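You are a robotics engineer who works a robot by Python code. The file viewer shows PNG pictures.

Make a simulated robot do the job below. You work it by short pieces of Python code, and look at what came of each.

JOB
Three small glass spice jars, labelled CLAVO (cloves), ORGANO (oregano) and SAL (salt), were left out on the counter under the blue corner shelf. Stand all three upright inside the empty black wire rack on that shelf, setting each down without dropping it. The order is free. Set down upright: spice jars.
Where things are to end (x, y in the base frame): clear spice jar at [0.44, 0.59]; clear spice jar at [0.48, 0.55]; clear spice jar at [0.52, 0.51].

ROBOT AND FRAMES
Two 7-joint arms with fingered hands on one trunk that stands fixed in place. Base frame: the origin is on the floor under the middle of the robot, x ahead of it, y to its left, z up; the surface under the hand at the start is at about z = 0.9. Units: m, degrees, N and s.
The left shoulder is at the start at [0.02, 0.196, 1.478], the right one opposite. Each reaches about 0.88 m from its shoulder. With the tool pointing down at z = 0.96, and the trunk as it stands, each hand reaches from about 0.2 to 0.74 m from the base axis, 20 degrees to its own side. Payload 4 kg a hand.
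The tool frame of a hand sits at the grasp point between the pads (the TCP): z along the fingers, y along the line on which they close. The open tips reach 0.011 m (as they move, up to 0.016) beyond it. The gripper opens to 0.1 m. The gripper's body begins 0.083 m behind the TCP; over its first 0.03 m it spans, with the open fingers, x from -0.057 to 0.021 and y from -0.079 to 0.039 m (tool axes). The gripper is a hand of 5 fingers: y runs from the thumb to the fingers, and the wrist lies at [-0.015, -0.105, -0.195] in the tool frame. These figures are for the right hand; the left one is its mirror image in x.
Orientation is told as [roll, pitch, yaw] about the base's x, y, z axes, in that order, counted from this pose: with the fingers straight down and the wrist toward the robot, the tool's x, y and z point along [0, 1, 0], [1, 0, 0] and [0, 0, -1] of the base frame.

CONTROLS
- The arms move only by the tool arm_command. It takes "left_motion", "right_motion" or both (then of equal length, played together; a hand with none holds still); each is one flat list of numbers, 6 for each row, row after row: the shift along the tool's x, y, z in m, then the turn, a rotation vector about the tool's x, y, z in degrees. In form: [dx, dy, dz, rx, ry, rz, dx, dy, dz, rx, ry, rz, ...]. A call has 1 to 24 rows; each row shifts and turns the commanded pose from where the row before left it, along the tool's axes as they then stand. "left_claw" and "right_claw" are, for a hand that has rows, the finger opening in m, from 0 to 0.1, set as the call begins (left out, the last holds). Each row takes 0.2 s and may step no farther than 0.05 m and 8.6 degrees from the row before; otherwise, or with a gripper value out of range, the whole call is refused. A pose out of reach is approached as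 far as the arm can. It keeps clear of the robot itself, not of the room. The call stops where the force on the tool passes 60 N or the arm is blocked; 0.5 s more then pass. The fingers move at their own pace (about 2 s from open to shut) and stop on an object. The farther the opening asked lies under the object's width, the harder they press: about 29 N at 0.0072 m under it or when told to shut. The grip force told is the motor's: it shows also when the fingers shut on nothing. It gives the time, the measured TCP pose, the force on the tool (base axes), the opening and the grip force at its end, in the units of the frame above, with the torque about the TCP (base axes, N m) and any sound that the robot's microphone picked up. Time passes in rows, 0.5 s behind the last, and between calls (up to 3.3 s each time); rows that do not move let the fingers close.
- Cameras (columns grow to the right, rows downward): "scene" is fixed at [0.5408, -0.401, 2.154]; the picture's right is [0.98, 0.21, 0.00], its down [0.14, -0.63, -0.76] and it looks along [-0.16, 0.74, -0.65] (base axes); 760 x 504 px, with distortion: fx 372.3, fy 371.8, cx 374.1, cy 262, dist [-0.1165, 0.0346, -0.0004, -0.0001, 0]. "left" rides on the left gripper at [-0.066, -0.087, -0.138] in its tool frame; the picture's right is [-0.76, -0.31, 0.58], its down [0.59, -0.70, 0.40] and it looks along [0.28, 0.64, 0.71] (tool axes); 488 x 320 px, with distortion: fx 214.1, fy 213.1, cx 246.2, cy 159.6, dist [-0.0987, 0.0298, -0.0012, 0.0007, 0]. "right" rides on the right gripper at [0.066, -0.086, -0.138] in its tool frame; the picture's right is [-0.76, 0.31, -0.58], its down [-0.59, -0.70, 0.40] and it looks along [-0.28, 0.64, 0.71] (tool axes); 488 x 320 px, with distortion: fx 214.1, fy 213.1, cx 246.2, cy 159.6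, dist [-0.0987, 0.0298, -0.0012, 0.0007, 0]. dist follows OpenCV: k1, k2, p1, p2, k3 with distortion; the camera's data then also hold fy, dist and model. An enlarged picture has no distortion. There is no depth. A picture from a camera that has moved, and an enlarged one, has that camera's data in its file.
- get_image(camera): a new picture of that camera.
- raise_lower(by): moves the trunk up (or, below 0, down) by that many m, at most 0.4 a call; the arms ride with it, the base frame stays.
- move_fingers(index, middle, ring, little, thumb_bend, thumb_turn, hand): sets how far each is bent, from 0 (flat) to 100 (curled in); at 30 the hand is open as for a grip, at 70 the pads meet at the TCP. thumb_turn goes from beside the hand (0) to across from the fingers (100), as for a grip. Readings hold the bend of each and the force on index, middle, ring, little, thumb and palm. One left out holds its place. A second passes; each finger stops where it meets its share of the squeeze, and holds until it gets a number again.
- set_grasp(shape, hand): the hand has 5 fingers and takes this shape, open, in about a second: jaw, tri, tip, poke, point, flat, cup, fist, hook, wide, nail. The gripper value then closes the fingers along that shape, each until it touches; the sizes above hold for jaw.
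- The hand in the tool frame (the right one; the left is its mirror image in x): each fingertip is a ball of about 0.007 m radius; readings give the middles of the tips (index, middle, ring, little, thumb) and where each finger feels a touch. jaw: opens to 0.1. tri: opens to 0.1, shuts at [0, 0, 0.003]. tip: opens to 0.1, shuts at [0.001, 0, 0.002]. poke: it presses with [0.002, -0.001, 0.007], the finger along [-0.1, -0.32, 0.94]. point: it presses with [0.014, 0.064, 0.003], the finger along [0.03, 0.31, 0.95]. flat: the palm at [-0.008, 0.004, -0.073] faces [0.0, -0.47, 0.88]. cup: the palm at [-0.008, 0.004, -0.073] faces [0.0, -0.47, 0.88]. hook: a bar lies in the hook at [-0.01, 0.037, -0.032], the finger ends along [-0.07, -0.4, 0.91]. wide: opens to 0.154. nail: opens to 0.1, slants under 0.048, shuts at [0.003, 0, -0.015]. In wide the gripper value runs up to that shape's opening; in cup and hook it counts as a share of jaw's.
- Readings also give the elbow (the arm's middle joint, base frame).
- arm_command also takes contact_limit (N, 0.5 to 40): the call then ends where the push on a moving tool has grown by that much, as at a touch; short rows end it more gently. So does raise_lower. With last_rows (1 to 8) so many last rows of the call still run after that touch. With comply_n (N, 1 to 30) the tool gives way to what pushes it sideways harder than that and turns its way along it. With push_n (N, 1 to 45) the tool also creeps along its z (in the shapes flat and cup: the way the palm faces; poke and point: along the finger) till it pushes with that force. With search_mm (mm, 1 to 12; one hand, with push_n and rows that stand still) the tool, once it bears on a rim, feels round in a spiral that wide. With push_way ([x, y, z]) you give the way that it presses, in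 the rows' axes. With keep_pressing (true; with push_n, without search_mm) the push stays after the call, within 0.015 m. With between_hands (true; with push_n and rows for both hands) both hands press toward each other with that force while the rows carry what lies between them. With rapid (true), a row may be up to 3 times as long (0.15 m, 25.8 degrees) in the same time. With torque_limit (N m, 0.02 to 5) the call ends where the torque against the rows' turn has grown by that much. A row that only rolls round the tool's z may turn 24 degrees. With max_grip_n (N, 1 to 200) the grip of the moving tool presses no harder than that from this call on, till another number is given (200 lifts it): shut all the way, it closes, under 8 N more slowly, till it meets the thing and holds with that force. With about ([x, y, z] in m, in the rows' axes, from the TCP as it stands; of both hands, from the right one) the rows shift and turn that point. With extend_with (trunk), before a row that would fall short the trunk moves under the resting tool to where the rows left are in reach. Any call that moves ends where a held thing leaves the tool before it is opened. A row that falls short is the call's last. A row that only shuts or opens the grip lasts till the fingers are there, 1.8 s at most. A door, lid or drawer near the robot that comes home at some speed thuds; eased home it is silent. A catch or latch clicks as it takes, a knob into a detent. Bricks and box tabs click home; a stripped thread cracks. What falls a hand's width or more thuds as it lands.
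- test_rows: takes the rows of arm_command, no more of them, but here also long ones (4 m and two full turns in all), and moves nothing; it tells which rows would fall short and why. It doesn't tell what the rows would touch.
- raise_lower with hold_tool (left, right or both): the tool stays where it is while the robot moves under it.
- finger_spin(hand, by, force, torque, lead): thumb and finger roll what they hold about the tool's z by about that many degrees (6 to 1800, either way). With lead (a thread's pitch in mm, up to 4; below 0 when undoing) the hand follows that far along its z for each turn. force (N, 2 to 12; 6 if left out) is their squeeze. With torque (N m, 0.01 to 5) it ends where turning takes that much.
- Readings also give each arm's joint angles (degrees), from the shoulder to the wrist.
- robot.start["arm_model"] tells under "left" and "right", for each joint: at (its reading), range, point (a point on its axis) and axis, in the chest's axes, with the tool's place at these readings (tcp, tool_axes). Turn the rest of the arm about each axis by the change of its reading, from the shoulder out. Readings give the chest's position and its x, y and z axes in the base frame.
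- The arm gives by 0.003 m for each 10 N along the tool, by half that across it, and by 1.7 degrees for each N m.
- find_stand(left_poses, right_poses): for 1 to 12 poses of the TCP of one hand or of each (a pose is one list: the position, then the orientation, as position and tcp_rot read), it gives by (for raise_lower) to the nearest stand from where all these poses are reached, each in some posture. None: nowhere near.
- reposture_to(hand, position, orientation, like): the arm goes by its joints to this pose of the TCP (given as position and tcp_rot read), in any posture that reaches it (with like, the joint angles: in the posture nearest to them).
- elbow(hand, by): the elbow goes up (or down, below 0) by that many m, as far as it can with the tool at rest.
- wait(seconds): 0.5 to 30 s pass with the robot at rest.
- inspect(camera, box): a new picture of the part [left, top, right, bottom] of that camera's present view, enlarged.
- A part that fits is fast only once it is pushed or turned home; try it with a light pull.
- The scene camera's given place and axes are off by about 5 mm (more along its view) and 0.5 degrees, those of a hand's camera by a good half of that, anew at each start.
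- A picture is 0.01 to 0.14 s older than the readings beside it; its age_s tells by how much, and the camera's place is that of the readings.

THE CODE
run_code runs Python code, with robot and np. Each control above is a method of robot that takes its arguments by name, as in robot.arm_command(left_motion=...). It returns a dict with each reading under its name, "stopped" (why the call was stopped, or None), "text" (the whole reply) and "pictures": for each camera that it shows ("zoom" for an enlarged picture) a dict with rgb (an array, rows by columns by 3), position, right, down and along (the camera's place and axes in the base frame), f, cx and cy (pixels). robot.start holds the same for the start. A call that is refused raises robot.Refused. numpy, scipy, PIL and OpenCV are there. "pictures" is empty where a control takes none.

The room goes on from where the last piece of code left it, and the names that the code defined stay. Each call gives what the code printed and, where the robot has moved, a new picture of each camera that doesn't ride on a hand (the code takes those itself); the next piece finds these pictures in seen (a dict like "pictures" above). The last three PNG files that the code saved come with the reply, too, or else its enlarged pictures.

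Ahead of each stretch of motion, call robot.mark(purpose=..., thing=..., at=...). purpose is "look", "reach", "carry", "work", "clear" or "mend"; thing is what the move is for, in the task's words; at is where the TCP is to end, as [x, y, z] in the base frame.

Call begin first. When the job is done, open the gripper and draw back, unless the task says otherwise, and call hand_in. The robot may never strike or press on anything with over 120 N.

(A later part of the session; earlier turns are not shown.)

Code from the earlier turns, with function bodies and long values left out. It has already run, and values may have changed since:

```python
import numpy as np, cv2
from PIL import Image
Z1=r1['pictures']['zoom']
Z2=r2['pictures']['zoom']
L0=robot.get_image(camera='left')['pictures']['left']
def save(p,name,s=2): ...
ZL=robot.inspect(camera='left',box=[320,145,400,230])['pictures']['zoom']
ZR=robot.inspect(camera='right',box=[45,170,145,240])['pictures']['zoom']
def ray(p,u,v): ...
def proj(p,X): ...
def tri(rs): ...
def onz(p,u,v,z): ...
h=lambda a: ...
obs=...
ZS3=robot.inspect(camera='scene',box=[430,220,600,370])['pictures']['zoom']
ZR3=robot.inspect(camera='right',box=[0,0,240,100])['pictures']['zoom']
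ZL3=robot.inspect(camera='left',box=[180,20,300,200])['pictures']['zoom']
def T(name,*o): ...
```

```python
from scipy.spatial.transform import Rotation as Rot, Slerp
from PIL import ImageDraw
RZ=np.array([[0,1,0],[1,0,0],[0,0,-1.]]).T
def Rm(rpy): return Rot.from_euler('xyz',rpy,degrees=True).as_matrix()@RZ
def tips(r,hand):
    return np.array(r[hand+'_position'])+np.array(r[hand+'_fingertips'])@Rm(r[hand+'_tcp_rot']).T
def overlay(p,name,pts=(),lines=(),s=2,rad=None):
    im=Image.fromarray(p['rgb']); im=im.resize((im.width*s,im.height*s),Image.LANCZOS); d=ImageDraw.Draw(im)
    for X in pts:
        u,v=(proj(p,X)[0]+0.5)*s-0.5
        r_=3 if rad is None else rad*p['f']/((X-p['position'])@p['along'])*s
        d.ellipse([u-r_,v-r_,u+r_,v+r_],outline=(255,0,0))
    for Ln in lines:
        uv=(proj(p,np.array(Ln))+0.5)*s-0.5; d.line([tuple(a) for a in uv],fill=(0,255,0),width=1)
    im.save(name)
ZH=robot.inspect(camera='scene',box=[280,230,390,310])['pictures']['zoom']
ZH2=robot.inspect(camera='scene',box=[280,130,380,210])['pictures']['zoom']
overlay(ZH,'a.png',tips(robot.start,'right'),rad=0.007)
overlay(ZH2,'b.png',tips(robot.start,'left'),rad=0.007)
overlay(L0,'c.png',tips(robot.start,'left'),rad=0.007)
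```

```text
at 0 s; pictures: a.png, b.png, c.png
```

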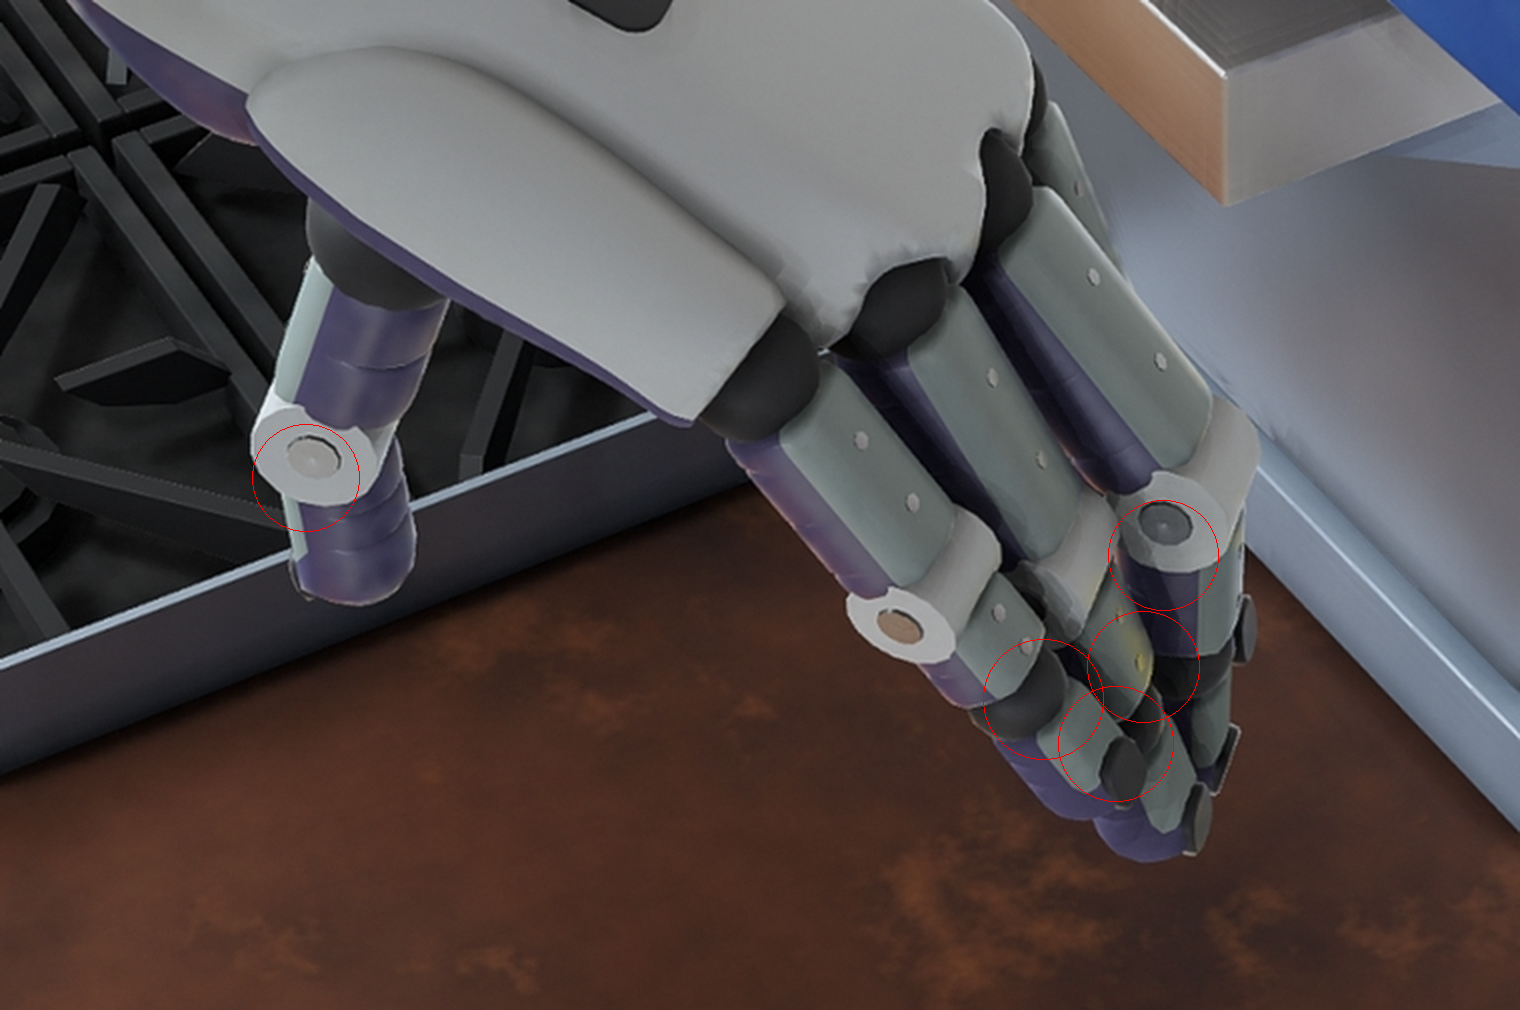

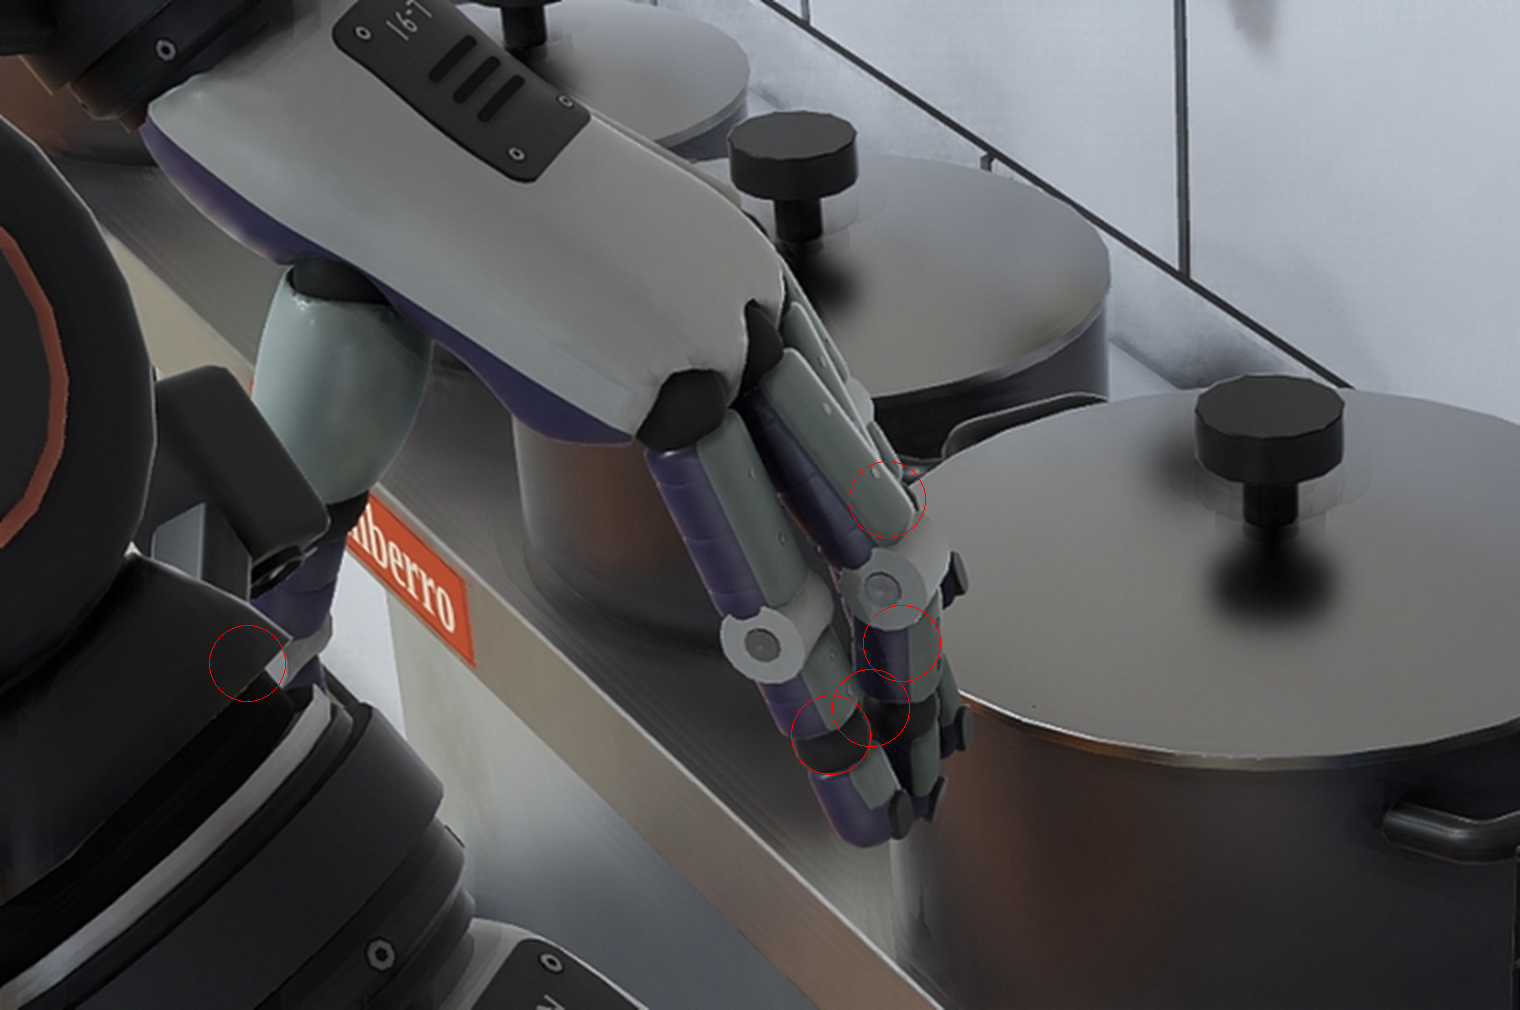

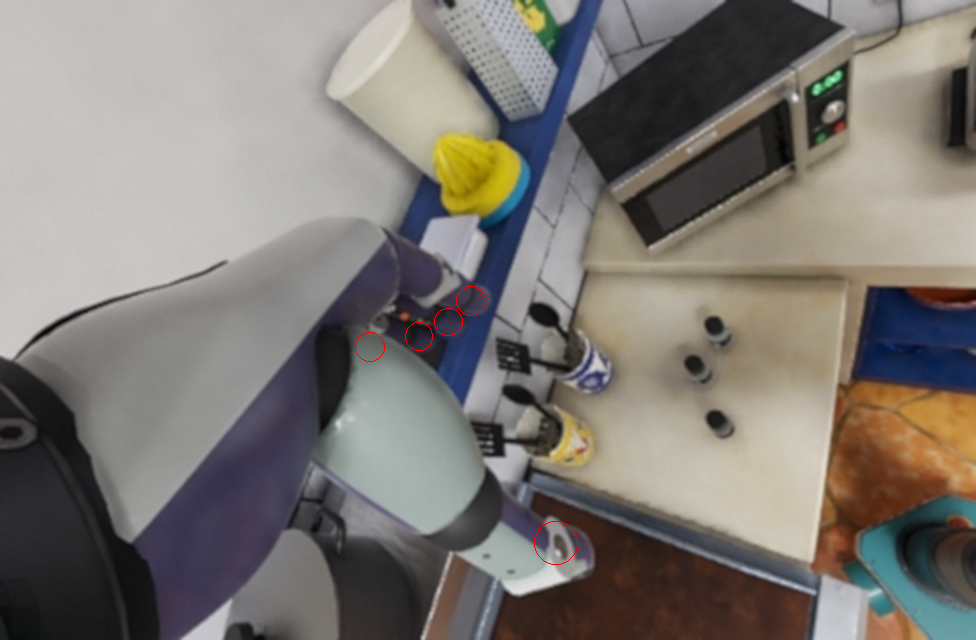

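```python
from scipy.optimize import least_squares
def corr(p,c):
    # c: shift (3) and rotvec (3) in camera axes
    C=np.c_[p['right'],p['down'],p['along']]
    U,_,Vt=np.linalg.svd(C); C=U@Vt
    q=dict(p); q['position']=p['position']+C@c[:3]; C2=C@Rot.from_rotvec(c[3:]).as_matrix()
    q['right'],q['down'],q['along']=C2.T; return q
OBS=[] # (point name, cam name, pic, uv, sigma px)
def add(n,cam,p,a,s=0.7): OBS.append((n,cam,p,np.array(h(a)),s))
for k,o in obs.items():
    for cam,p,a in zip('SLR',(Z1,ZL,ZR),o): add(k,cam,p,a,1.0)
for n,o in {'gFL':[(831,775),(809,326),(598,138)],'gFR':[(1063,966),(918,349),(627,58)],'jt':[(686,245),(614,22),(416,188)],'f1':[(399,579),(164,326),(519,584)],'f2':[(523,628),(277,309),(517,533)]}.items():
    for cam,p,a in zip('SRL',(ZS3,ZR3,ZL3),o): add(n,cam,p,a,1.2)
add('rFR','S',Z2,(703,780),1.5);add('rFR','L',ZL3,(432,537),1.5)
KN={}
tr=tips(robot.start,'right');tl=tips(robot.start,'left')
KN['r_th']=tr[4];add('r_th','S',ZH,(352,552),7)
KN['r_li']=tr[3];add('r_li','S',ZH,(1078,768),7)
KN['r_ri']=tr[2];add('r_ri','S',ZH,(1148,808),7)
KN['l_in']=tl[0];add('l_in','S',ZH2,(860,808),5)
add('l_in','L',L0,(474,300),2)
SIG={'S':np.r_[0.005,0.005,0.008,[np.radians(0.5)]*3],'L':np.r_[[0.003]*3,[np.radians(0.3)]*3],'R':np.r_[[0.003]*3,[np.radians(0.3)]*3]}
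def BA(extra=None,verbose=True):
    names=sorted({o[0] for o in OBS if o[0] not in KN})
    X0=[tri([ray(o[2],*o[3]) for o in OBS if o[0]==n])[0] for n in names]
    def un(x): return {c:x[6*i:6*i+6]*SIG[c] for i,c in enumerate('SLR')},{**KN,**{n:x[18+3*i:21+3*i] for i,n in enumerate(names)}}
    def f(x):
        C,P=un(x); r=[x[:18]]
        for n,cam,p,uv,s in OBS: r.append((proj(corr(p,C[cam]),P[n])[0]-uv)/s)
        r.append([(P['clavo'][2]-P['sal'][2])/0.0005,(P['oreg'][2]-P['sal'][2])/0.0005,(P['gFL'][2]-P['gFR'][2])/0.001,(P['gFL'][2]-P['rFR'][2])/0.002])
        if extra: r.append(extra(P))
        return np.concatenate(r)
    s=least_squares(f,np.r_[np.zeros(18),np.ravel(X0)])
    C,P=un(s.x); cov=np.linalg.inv(s.jac.T@s.jac); sd=np.sqrt(np.diag(cov))
    if verbose:
        print('cost',s.cost,len(s.fun))
        for c in C: print(c,C[c][:3],np.degrees(C[c][3:]))
        for i,n in enumerate(names): print(n,P[n],sd[18+3*i:21+3*i])
    return C,P,s
C,P,s_=BA()
print(s_.fun[18:].round(1))
def rack(C,z):
    q=corr(Z2,C['S'])
    FL,FR,BL=[onz(q,*h(a),z) for a in [(312,462),(703,780),(648,343)]]
    hs=[tri([ray(q,*h(t)),(b,np.array([0,0,1.]))])[0][2]-z for b,t in ((FL,(318,286)),(FR,(722,592)),(BL,(659,176)))]
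    print(z,FL,FR,BL,'c',(FR+BL)/2,np.linalg.norm(FR-FL),np.linalg.norm(BL-FL),np.round(hs,4))
    return FL,FR,BL
rack(C,P['rFR'][2])
```

```text
cost 6.13750430938475 84
S [-0.002  -0.0019 -0.0077] [ 0.7205 -0.1851 -0.093 ]
L [-0.0007  0.0004  0.0026] [-0.0035 -0.0384  0.2784]
R [0.0007 0.001  0.0014] [-0.0238  0.2075 -0.2983]
clavo [0.4057 0.2393 1.0096] [0.003  0.0033 0.0087]
f1 [0.6526 0.521  1.22  ] [0.0046 0.0058 0.0081]
f2 [0.7169 0.4965 1.2232] [0.005  0.0056 0.0079]
gFL [0.7595 0.1605 1.5252] [0.0037 0.0025 0.0033]
gFR [0.8219 0.0979 1.5255] [0.0043 0.0025 0.0034]
jt [0.6951 0.2927 1.6369] [0.0031 0.0027 0.0027]
oreg [0.5233 0.2094 1.0095] [0.0037 0.0033 0.0087]
rFR [0.5145 0.4384 1.5249] [0.0025 0.0038 0.0035]
sal [0.5701 0.129  1.0095] [0.0039 0.003  0.0087]
[-0.1  0.5 -0.4 -0.1 -0.3  0.  -0.3 -0.  -0.2  0.1  0.2 -0.2 -0.2 -0.2
  0.2  0.2  0.4 -0.3  0.  -0.2  0.1 -0.   0.2 -0.2  0.1  0.1 -0.4  0.2
  0.   0.2 -0.   0.   0.2 -0.2  0.2  0.2  0.4 -0.4 -0.2  0.3  0.8  0.
  0.5 -0.5 -0.4  0.8  0.4 -0.4 -0.1  0.  -0.2 -0.2 -0.3 -0.3 -0.   0.1
  0.   0.3  0.4  0.4 -0.4 -0.   0.1 -0.1 -0.3  0.2]
1.5249145035089833 [0.3757 0.5786 1.5249] [0.5145 0.4384 1.5249] [0.472  0.6749 1.5249] c [0.4933 0.5567 1.5249] 0.19729270066624027 0.13623022984166497 [0.0638 0.0644 0.0619]
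at 0 s; pictures: none, as the robot has not moved
```

```python
def circ(c,r,n=48):
    a=np.linspace(0,2*np.pi,n+1); return np.c_[c[0]+r*np.cos(a),c[1]+r*np.sin(a),np.full(n+1,c[2])]
ZJ=robot.inspect(camera='scene',box=[362,388,440,462])['pictures']['zoom']
q=corr(ZJ,C['S'])
ls=[]
for k in obs:
    X=P[k]
    ls+= [circ(X,0.0175),circ(X-[0,0,0.025],0.0175),circ(X-[0,0,0.040],0.0215),circ(X-[0,0,0.088],0.0215)]
overlay(q,'a.png',lines=ls)
q2=corr(Z2,C['S'])
# mayo: bottom front-left silhouette
for z in (1.66,1.68,1.70):
    print(z,onz(q2,*h((1042,326)),z), np.linalg.norm(onz(q2,*h((944,318)),z)-onz(q2,*h((1140,336)),z)))
for a in [(228,492),(830,1000),(817,288),(1519,742)]:
    X=onz(q2,*h(a),1.523); print('shelf',X,(X[0]+X[1])*.7071,(X[0]-X[1])*.7071)
cm=onz(q2,*h((1042,326)),1.68)
overlay(q2,'b.png',lines=[circ(cm,0.028),circ([cm[0],cm[1],1.523],0.035)])
print(robot.find_stand(left_poses=[[0.52,0.51,1.61,0,0,45],[0.44,0.59,1.61,0,0,45],[0.44,0.59,1.71,0,0,45],[0.52,0.51,1.71,0,0,45],[0.57,0.129,1.0,0,0,30],[0.406,0.24,1.0,0,0,30]]))
```

```text
1.66 [0.5874 0.4762 1.66  ] 0.051025632078108694
1.68 [0.5855 0.441  1.68  ] 0.04898619263872213
1.7 [0.5836 0.4057 1.7   ] 0.04694675319933569
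shelf [0.3524 0.5586 1.523 ] 0.6442102307269612 -0.1457755990836286
shelf [0.5571 0.3522 1.523 ] 0.6429985664516927 0.144856439599619
shelf [0.5243 0.727  1.523 ] 0.8847970847007148 -0.1433679256126162
shelf [0.7426 0.5096 1.523 ] 0.8853955215744373 0.16475056746937933
{'stopped': None, 'text': 'by: None', 'by': None, 'pictures': {}}
at 0 s; pictures: scene, a.png, b.png
```

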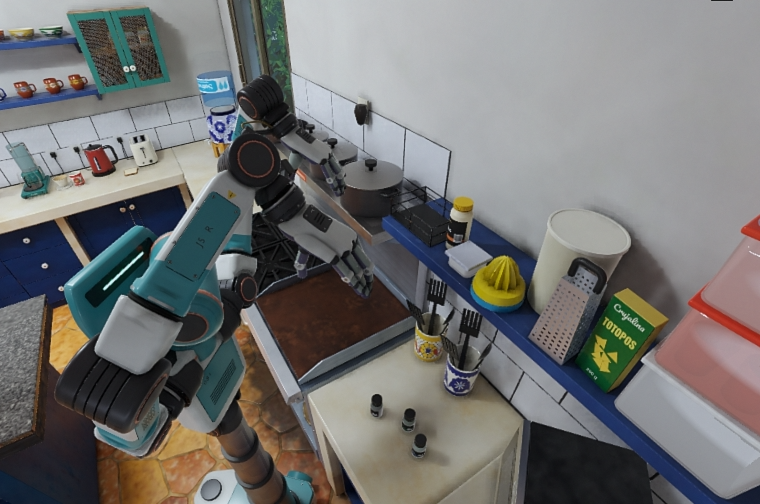

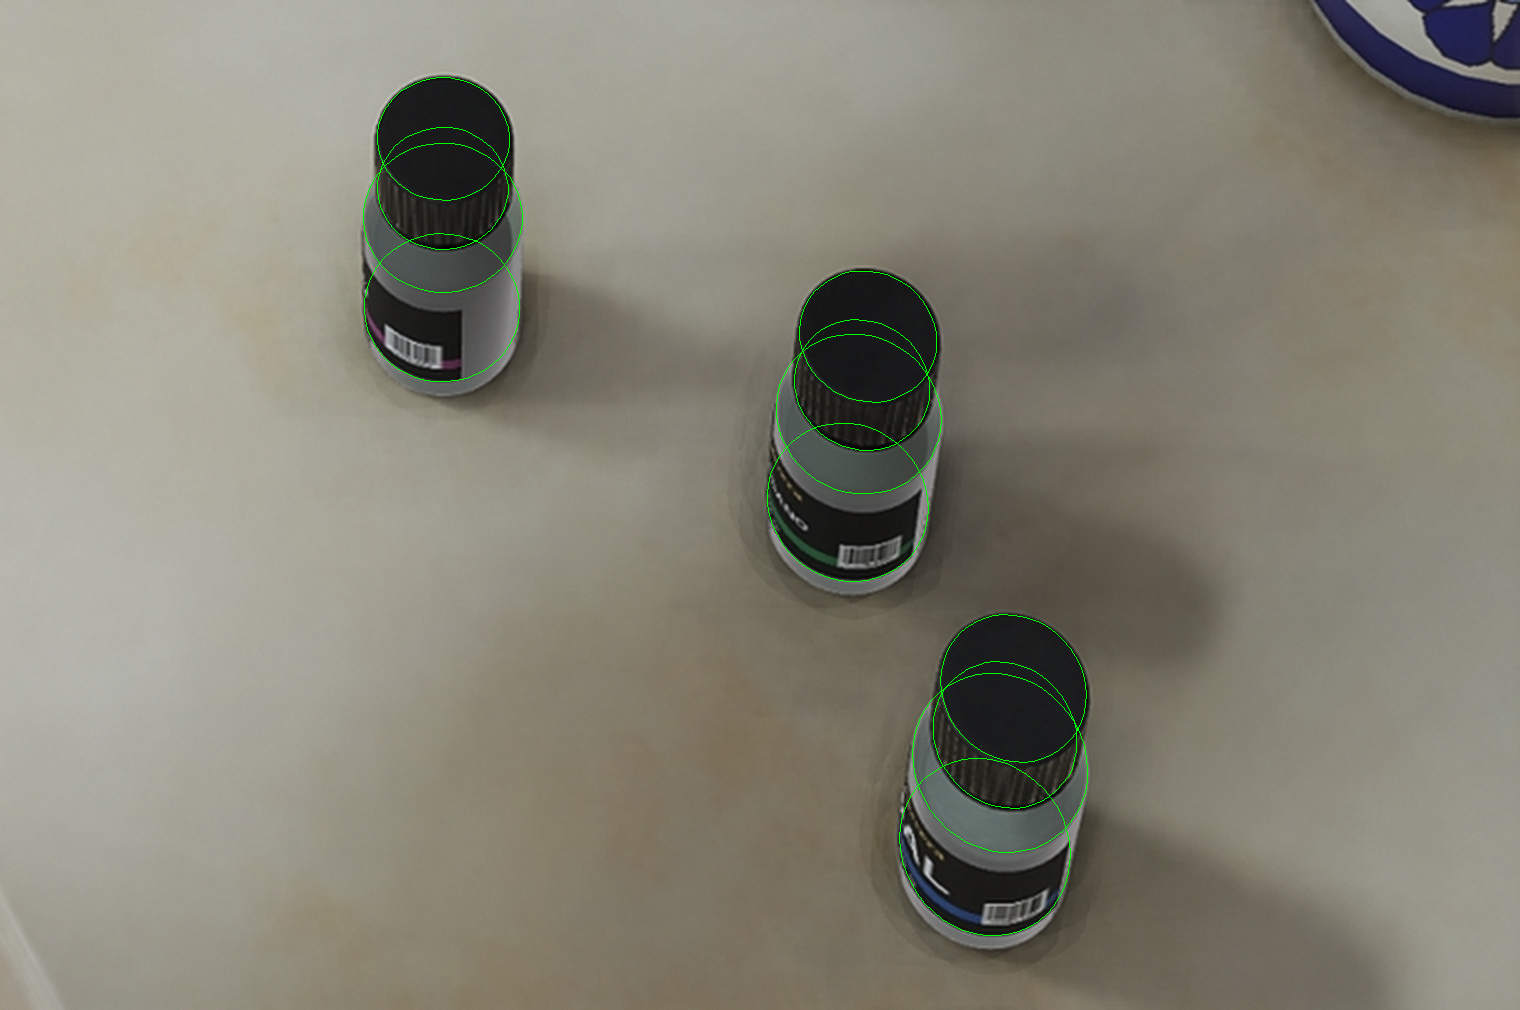

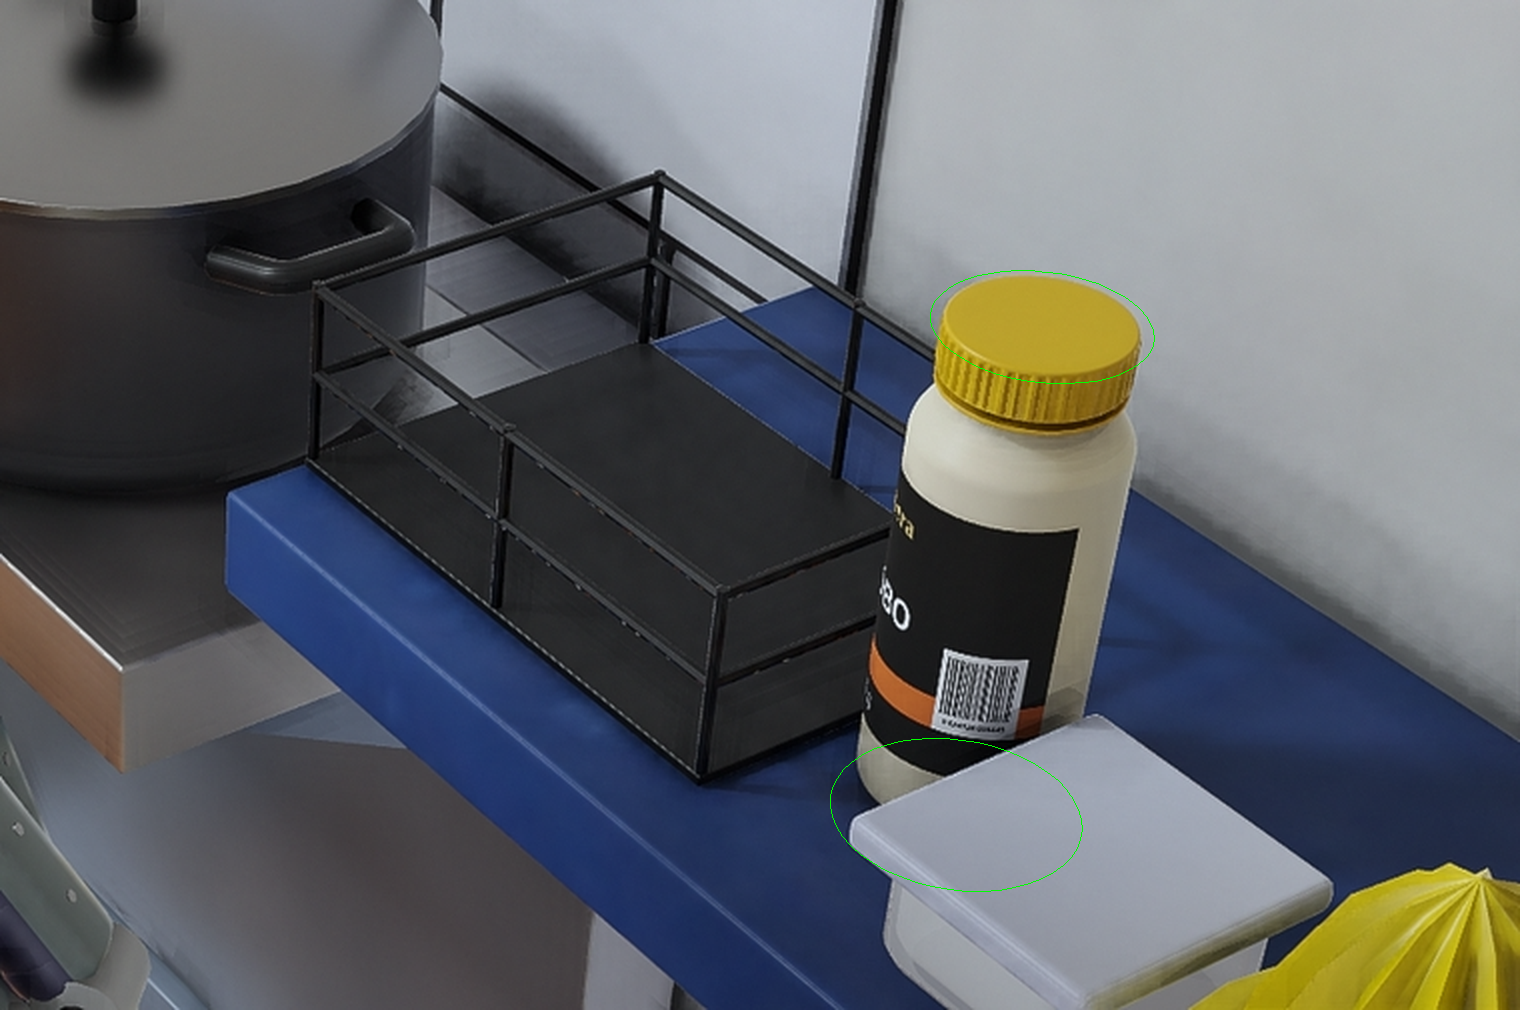

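```python
for ps in [[0.52,0.51,1.61,0,0,45],[0.44,0.59,1.61,0,0,45],[0.44,0.59,1.70,0,0,45],[0.52,0.51,1.70,0,0,45],[0.57,0.129,1.0,0,0,30],[0.57,0.129,1.0,0,0,0],[0.406,0.24,1.0,0,0,30]]:
    print(ps,robot.find_stand(left_poses=[ps])['text'])
AM=robot.start['arm_model']['left']
at=np.array(AM['at']);rg=np.array(AM['range']);pt=np.array(AM['point']);ax=np.array(AM['axis']);ax/=np.linalg.norm(ax,axis=1)[:,None]
def FK(q,cz=1.4782):
    R=np.eye(3);t=np.zeros(3);J=[]
    for i in range(7):
        J.append(R@pt[i]+t+[0,0,cz])
        Ri=Rot.from_rotvec(ax[i]*np.radians(q[i]-at[i])).as_matrix()
        t=t+R@(pt[i]-Ri@pt[i]);R=R@Ri
    return R@np.array(AM['tcp'])+t+[0,0,cz],R@np.array(AM['tool_axes']).T,np.array(J)
def IK(p,R,q0,cz=1.4782,w=1e-4):
    def f(q):
        a,b,_=FK(q,cz); return np.r_[(a-p)*10,Rot.from_matrix(b@R.T).as_rotvec(),(q-q0)*w]
    s=least_squares(f,np.clip(q0,rg[:,0]+.1,rg[:,1]-.1),bounds=(rg[:,0],rg[:,1]))
    return s.x,np.linalg.norm(s.fun[:3])/10,np.degrees(np.linalg.norm(s.fun[3:6]))
for cz in (1.4782,1.55):
  for ps in [[0.52,0.51,1.61,0,0,45],[0.44,0.59,1.61,0,0,45],[0.44,0.59,1.70,0,0,45],[0.52,0.51,1.70,0,0,45],[0.57,0.129,1.0,0,0,30],[0.57,0.129,1.0,0,0,0],[0.406,0.24,1.0,0,0,30]]:
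    q,e,a=IK(np.array(ps[:3]),Rm(ps[3:]),at,cz); J=FK(q,cz)[2]
    print(cz,ps,q.round(0),round(e,4),round(a,1),'elbow',J[3],'wrist',J[5],np.linalg.norm(J[5]-J[1]).round(3))
```

```text
[0.52, 0.51, 1.61, 0, 0, 45] by: 0.0
[0.44, 0.59, 1.61, 0, 0, 45] by: 0.0
[0.44, 0.59, 1.7, 0, 0, 45] by: 0.0
[0.52, 0.51, 1.7, 0, 0, 45] by: None
[0.57, 0.129, 1.0, 0, 0, 30] by: -0.1
[0.57, 0.129, 1.0, 0, 0, 0] by: 0.0
[0.406, 0.24, 1.0, 0, 0, 30] by: 0.0
1.4782 [0.52, 0.51, 1.61, 0, 0, 45] [-20. 136.  25.  67. 105. -77.  45.] 0.0 0.0 elbow [0.132  0.4252 1.7099] wrist [0.435  0.4462 1.8049] 0.585
1.4782 [0.44, 0.59, 1.61, 0, 0, 45] [ -6. 124.  20.  71.  97. -82.  37.] 0.0 0.0 elbow [0.0683 0.4732 1.6773] wrist [0.355  0.5262 1.805 ] 0.573
1.4782 [0.44, 0.59, 1.7, 0, 0, 45] [-14. 136.  25.  48. 107. -87.  24.] 0.0 0.0 elbow [0.1097 0.426  1.7187] wrist [0.355  0.5262 1.895 ] 0.628
1.4782 [0.52, 0.51, 1.7, 0, 0, 45] [-26. 146.  29.  41. 112. -86.  30.] 0.0 0.0 elbow [0.1723 0.3759 1.7295] wrist [0.435  0.4462 1.8949] 0.639
1.4782 [0.57, 0.129, 1.0, 0, 0, 30] [-66. 147.  21. 107.  28. -22. 147.] 0.1399 25.8 elbow [0.2995 0.3738 1.5722] wrist [0.4232 0.245  1.3087] 0.441
1.4782 [0.57, 0.129, 1.0, 0, 0, 0] [-66. 147.  17. 106. 164.  17. -19.] 0.1385 18.1 elbow [0.2988 0.3753 1.5712] wrist [0.4217 0.2658 1.2988] 0.446
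1.4782 [0.406, 0.24, 1.0, 0, 0, 30] [  4.  40. -35. 116.  -1. -82.  75.] 0.0 0.0 elbow [0.0624 0.4032 1.2066] wrist [0.3074 0.2003 1.1949] 0.404
1.55 [0.52, 0.51, 1.61, 0, 0, 45] [-19. 130.  23.  79.  98. -72.  54.] 0.0 0.0 elbow [0.1204 0.4525 1.757 ] wrist [0.435  0.4462 1.8049] 0.548
1.55 [0.44, 0.59, 1.61, 0, 0, 45] [ -2. 116.  16.  83.  89. -79.  44.] 0.0 0.0 elbow [0.0534 0.5012 1.7065] wrist [0.355  0.5262 1.8049] 0.535
1.55 [0.44, 0.59, 1.7, 0, 0, 45] [ -7. 127.  21.  67.  99. -82.  35.] 0.0 0.0 elbow [0.074  0.465  1.7586] wrist [0.355  0.5262 1.895 ] 0.583
1.55 [0.52, 0.51, 1.7, 0, 0, 45] [-20. 138.  26.  63. 106. -79.  43.] 0.0 0.0 elbow [0.137  0.4171 1.787 ] wrist [0.435  0.4462 1.8949] 0.595
1.55 [0.57, 0.129, 1.0, 0, 0, 30] [-66. 147.  17. 108.  23. -20. 152.] 0.2005 25.9 elbow [0.2988 0.3753 1.643 ] wrist [0.4129 0.2604 1.369 ] 0.438
1.55 [0.57, 0.129, 1.0, 0, 0, 0] [-66. 147.  15. 107. 164.  17. -20.] 0.1999 16.8 elbow [0.2983 0.3764 1.6423] wrist [0.4114 0.2757 1.3624] 0.442
1.55 [0.406, 0.24, 1.0, 0, 0, 30] [  1.  34. -35. 103.  -8. -71.  75.] 0.0 0.0 elbow [0.0492 0.3755 1.2577] wrist [0.3074 0.2003 1.1949] 0.457
at 0 s; pictures: scene
```

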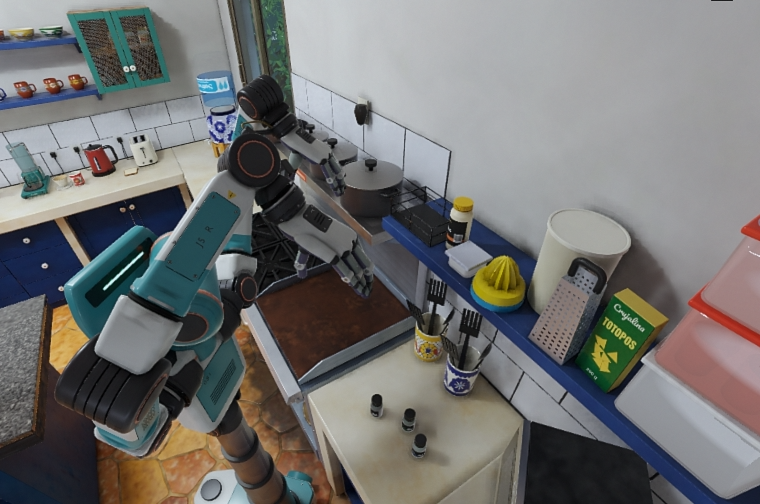

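```python
def rows_from(p0,R0_,poses):
    out=[];p,R=np.array(p0,float),R0_
    for P1,R1 in poses:
        P1=np.array(P1,float)
        out+=list(R.T@(P1-p))+list(np.degrees(Rot.from_matrix(R.T@R1).as_rotvec()))
        p,R=P1,R1
    return [float(x) for x in out]
cur_p=np.array(robot.start['left_position']);cur_R=Rm(robot.start['left_tcp_rot'])
def test(wps):
    r=robot.test_rows(left_motion=rows_from(cur_p,cur_R,[(w[:3],Rm(w[3:])) for w in wps])); return r
for yp,ys in ((0,45),(10,35),(20,45)):
    wps=[[0.36,0.25,1.35,0,0,yp],[0.57,0.129,1.10,0,0,yp],[0.57,0.129,1.0,0,0,yp],[0.56,0.14,1.12,0,0,yp],[0.42,0.33,1.45,0,0,25],[0.42,0.40,1.70,0,0,ys],[0.48,0.47,1.70,0,0,ys],[0.52,0.51,1.695,0,0,ys],[0.52,0.51,1.61,0,0,ys]]
    r=test(wps);print(yp,ys,r)
```

```text
0 45 {'stopped': None, 'text': 'left hand would fall short: row 1, 2, 3, 4, 5 (row 1: joint 4 at its end (1 is at the shoulder); short by 0.059 m and 0.0 degrees; another posture of the arm reaches the last pose; with extend_with the robot looks for a place from which the rows are in reach)\nleft fingertips at the last pose, as now bent (base frame): [[0.563, 0.544, 1.611], [0.553, 0.557, 1.607], [0.542, 0.57, 1.611], [0.527, 0.577, 1.632], [0.479, 0.468, 1.608]]', 'left hand would fall short': 'row 1, 2, 3, 4, 5 (row 1: joint 4 at its end (1 is at the shoulder); short by 0.059 m and 0.0 degrees; another posture of the arm reaches the last pose; with extend_with the robot looks for a place from which the rows are in reach)', 'left fingertips at the last pose, as now bent (base frame)': [[0.563, 0.544, 1.611], [0.553, 0.557, 1.607], [0.542, 0.57, 1.611], [0.527, 0.577, 1.632], [0.479, 0.468, 1.608]], 'pictures': {}}
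10 35 {'stopped': None, 'text': 'left hand would fall short: row 1, 2, 3, 4, 5 (row 1: joint 4 at its end (1 is at the shoulder); short by 0.078 m and 2.0 degrees; another posture of the arm reaches the last pose; with extend_with the robot looks for a place from which the rows are in reach)\nleft fingertips at the last pose, as now bent (base frame): [[0.569, 0.536, 1.611], [0.561, 0.551, 1.607], [0.552, 0.565, 1.611], [0.539, 0.575, 1.632], [0.473, 0.476, 1.608]]', 'left hand would fall short': 'row 1, 2, 3, 4, 5 (row 1: joint 4 at its end (1 is at the shoulder); short by 0.078 m and 2.0 degrees; another posture of the arm reaches the last pose; with extend_with the robot looks for a place from which the rows are in reach)', 'left fingertips at the last pose, as now bent (base frame)': [[0.569, 0.536, 1.611], [0.561, 0.551, 1.607], [0.552, 0.565, 1.611], [0.539, 0.575, 1.632], [0.473, 0.476, 1.608]], 'pictures': {}}
20 45 {'stopped': None, 'text': 'left hand would fall short: row 1, 2, 3, 4, 5 (row 1: joint 4 at its end (1 is at the shoulder); short by 0.082 m and 4.0 degrees; another posture of the arm reaches the last pose; with extend_with the robot looks for a place from which the rows are in reach)\nleft fingertips at the last pose, as now bent (base frame): [[0.563, 0.544, 1.611], [0.553, 0.557, 1.607], [0.542, 0.57, 1.611], [0.527, 0.577, 1.632], [0.479, 0.468, 1.608]]', 'left hand would fall short': 'row 1, 2, 3, 4, 5 (row 1: joint 4 at its end (1 is at the shoulder); short by 0.082 m and 4.0 degrees; another posture of the arm reaches the last pose; with extend_with the robot looks for a place from which the rows are in reach)', 'left fingertips at the last pose, as now bent (base frame)': [[0.563, 0.544, 1.611], [0.553, 0.557, 1.607], [0.542, 0.57, 1.611], [0.527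, 0.577, 1.632], [0.479, 0.468, 1.608]], 'pictures': {}}
at 0 s; pictures: scene
```

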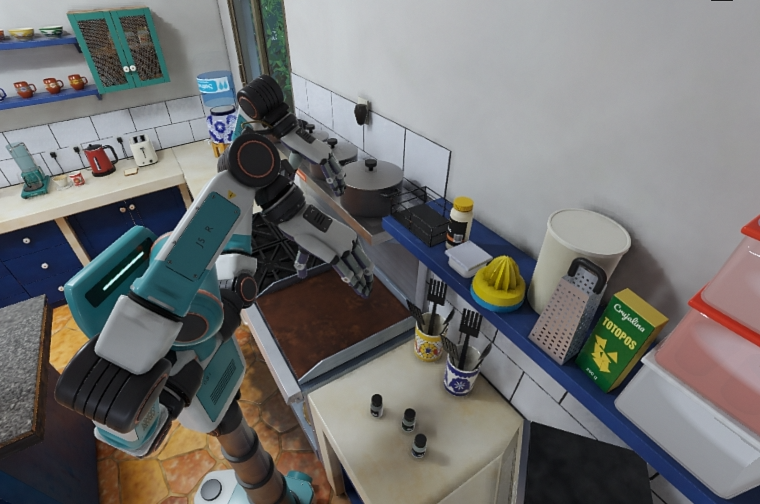

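```python
ZL4=robot.inspect(camera='left',box=[100,200,330,320])['pictures']['zoom']
ZS4=robot.inspect(camera='scene',box=[230,130,480,400])['pictures']['zoom']
save(ZL4,'a.png');save(ZS4,'b.png')
```

```text
at 0 s; pictures: a.png, b.png
```

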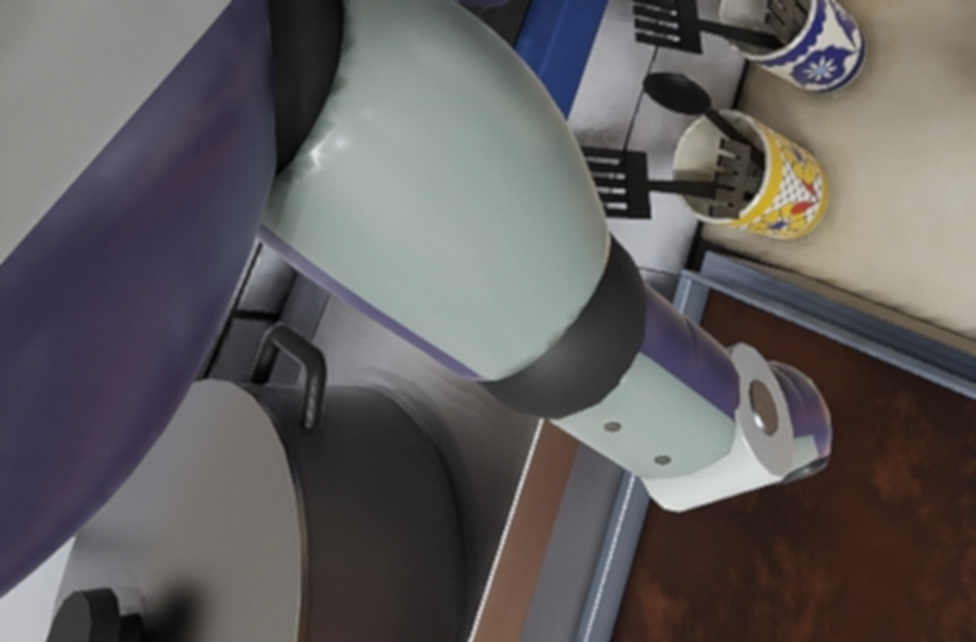

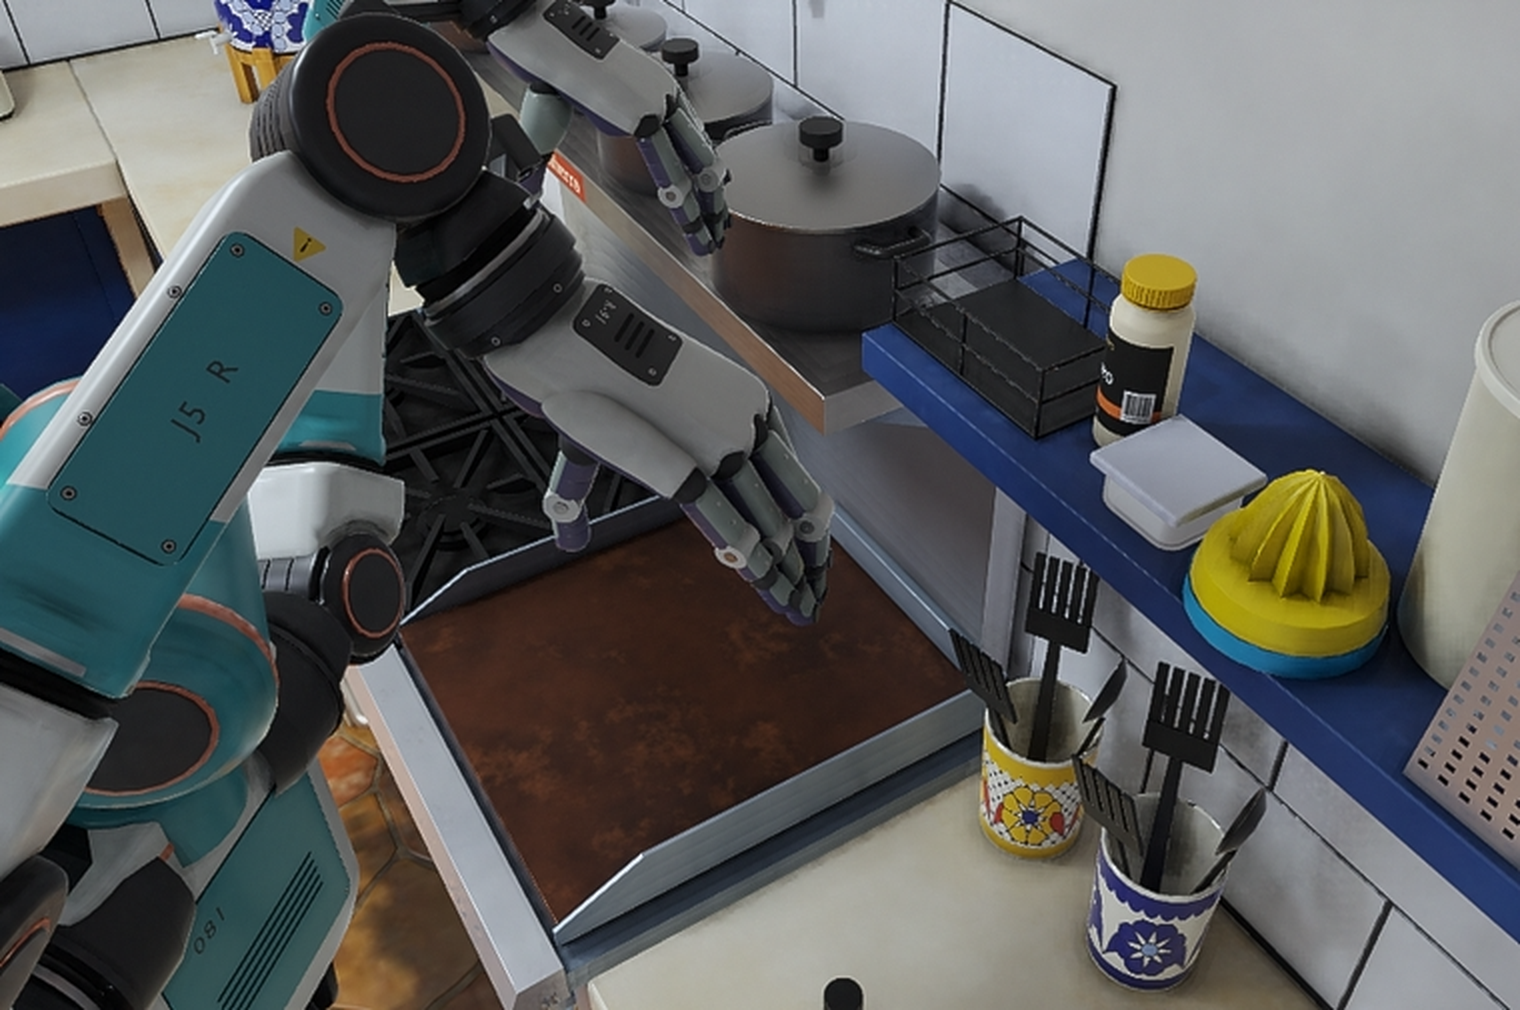

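```python
qS=corr(ZS4,C['S']);qL=corr(ZL4,C['L'])
nu=lambda X:((X[0]+X[1])*.7071,(X[0]-X[1])*.7071)
o,d=ray(qL,*h((541,421)));o2,d2=ray(qL,*h((472,640)));nn=np.cross(d,d2)
for a in [(825,399),(600,185)]:
    o3,d3=ray(qS,*h(a));X=o3+d3*((o-o3)@nn)/(d3@nn);print('steel edge',X,nu(X))
X,e=tri([ray(qS,*h((821,125))),ray(qL,*h((72,625)))]);print('knob',X,e,nu(X))
for nm,a in dict(cupY=(1030,825),cupB=(1143,955),ctrFL=(590,985)).items():
    X=onz(qS,*h(a),0.915);print(nm,X,nu(X))
# analytic swivel scan
def scan(p,R,cz,n=36):
    res=[]
    _,_,J0=FK(at,cz);S=J0[1]
    p0,R0_,_=FK(at,cz); wl=R0_.T@(J0[5]-p0); W=p+R@wl
    L1=np.linalg.norm(J0[3]-S);L2=np.linalg.norm(J0[5]-J0[3]);D=np.linalg.norm(W-S)
    return S,W,L1,L2,D
print(scan(np.array([0.4,0.4,1.3]),Rm([0,0,0]),1.478))
print(FK(np.zeros(7)))
```

```text
steel edge [0.299  0.6434 1.3854] (np.float64(0.6663253024441625), np.float64(-0.24354267192185794))
steel edge [-0.6249  2.3097  0.6913] (np.float64(1.1913069081424739), np.float64(-2.0750185880425955))
knob [0.2759 0.7323 1.6274] [0.0017, 0.0017] (np.float64(0.7129063952519762), np.float64(-0.32273462801958736))
cupY [0.5553 0.5374 0.915 ] (np.float64(0.772609182402601), np.float64(0.012673327771538389))
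cupB [0.6854 0.4015 0.915 ] (np.float64(0.7685521193798341), np.float64(0.20068426845747658))
ctrFL [0.1437 0.2479 0.915 ] (np.float64(0.27690391915102236), np.float64(-0.0736174478930909))
(array([0.0196, 0.196 , 1.4783]), array([0.2948, 0.415 , 1.495 ]), np.float64(0.3445442932338308), np.float64(0.31827726905954185), np.float64(0.35208546366060633))
(array([-0.0134,  0.181 ,  0.5995]), array([[ 0.    ,  0.7989, -0.6015],
       [ 1.    , -0.    ,  0.    ],
       [ 0.    , -0.6015, -0.7989]]), array([[0.0196, 0.125 , 1.4785],
       [0.0196, 0.196 , 1.4785],
       [0.0196, 0.196 , 1.3755],
       [0.0501, 0.1961, 1.1353],
       [0.0197, 0.196 , 1.0339],
       [0.0198, 0.196 , 0.8185],
       [0.0198, 0.1961, 0.7635]]))
at 0 s; pictures: none, as the robot has not moved
```

```python
def axes_at(q):
    R=np.eye(3);A=[]
    for i in range(7):
        A.append(R@ax[i]);R=R@Rot.from_rotvec(ax[i]*np.radians(q[i]-at[i])).as_matrix()
    return np.array(A)
A0=axes_at(np.zeros(7)).round(2);print(A0)
p00,R00,J00=FK(np.zeros(7))
E0=J00[3]-J00[1];F0=J00[5]-J00[3];WL=R00.T@(J00[5]-p00);print(E0,F0,WL)
# pot radius
zl=1.59
c=onz(qS,*h((824,172)),zl);print(c,nu(c),np.linalg.norm(onz(qS,*h((940,178)),zl)-c), nu(onz(qS,*h((800,231)),zl)))
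for z in (1.42,1.44,1.46): print(z,nu(onz(qS,*h((825,399)),z)),nu(onz(qS,*h((600,185)),z)),np.linalg.norm(onz(qS,*h((820,335)),z)[:2]-[0.276,0.732]))
```

```text
[[ 0. -1. -0.]
 [ 1.  0.  0.]
 [-0. -0.  1.]
 [ 0. -1. -0.]
 [-0. -0.  1.]
 [ 0. -1. -0.]
 [-0. -0.  1.]]
[ 0.0305  0.0001 -0.3432] [-0.0303 -0.0001 -0.3168] [ 0.015  -0.1052 -0.195 ]
[0.2822 0.7178 1.59  ] (np.float64(0.7070699794339769), np.float64(-0.30802154187634)) 0.10783464598786077 (np.float64(0.6297927219823121), np.float64(-0.2244260284968231))
1.42 (np.float64(0.6408099720398203), np.float64(-0.20282034663860787)) (np.float64(0.647350417303269), np.float64(-0.7140032919786883)) 0.030049250032153325
1.44 (np.float64(0.6260578940621897), np.float64(-0.17927611231010804)) (np.float64(0.6324216633598156), np.float64(-0.6766505573199515)) 0.06075265508472239
1.46 (np.float64(0.6113058160845594), np.float64(-0.15573187798160834)) (np.float64(0.6174929094163624), np.float64(-0.6392978226612148)) 0.0914839495664015
at 0 s; pictures: none, as the robot has not moved
```

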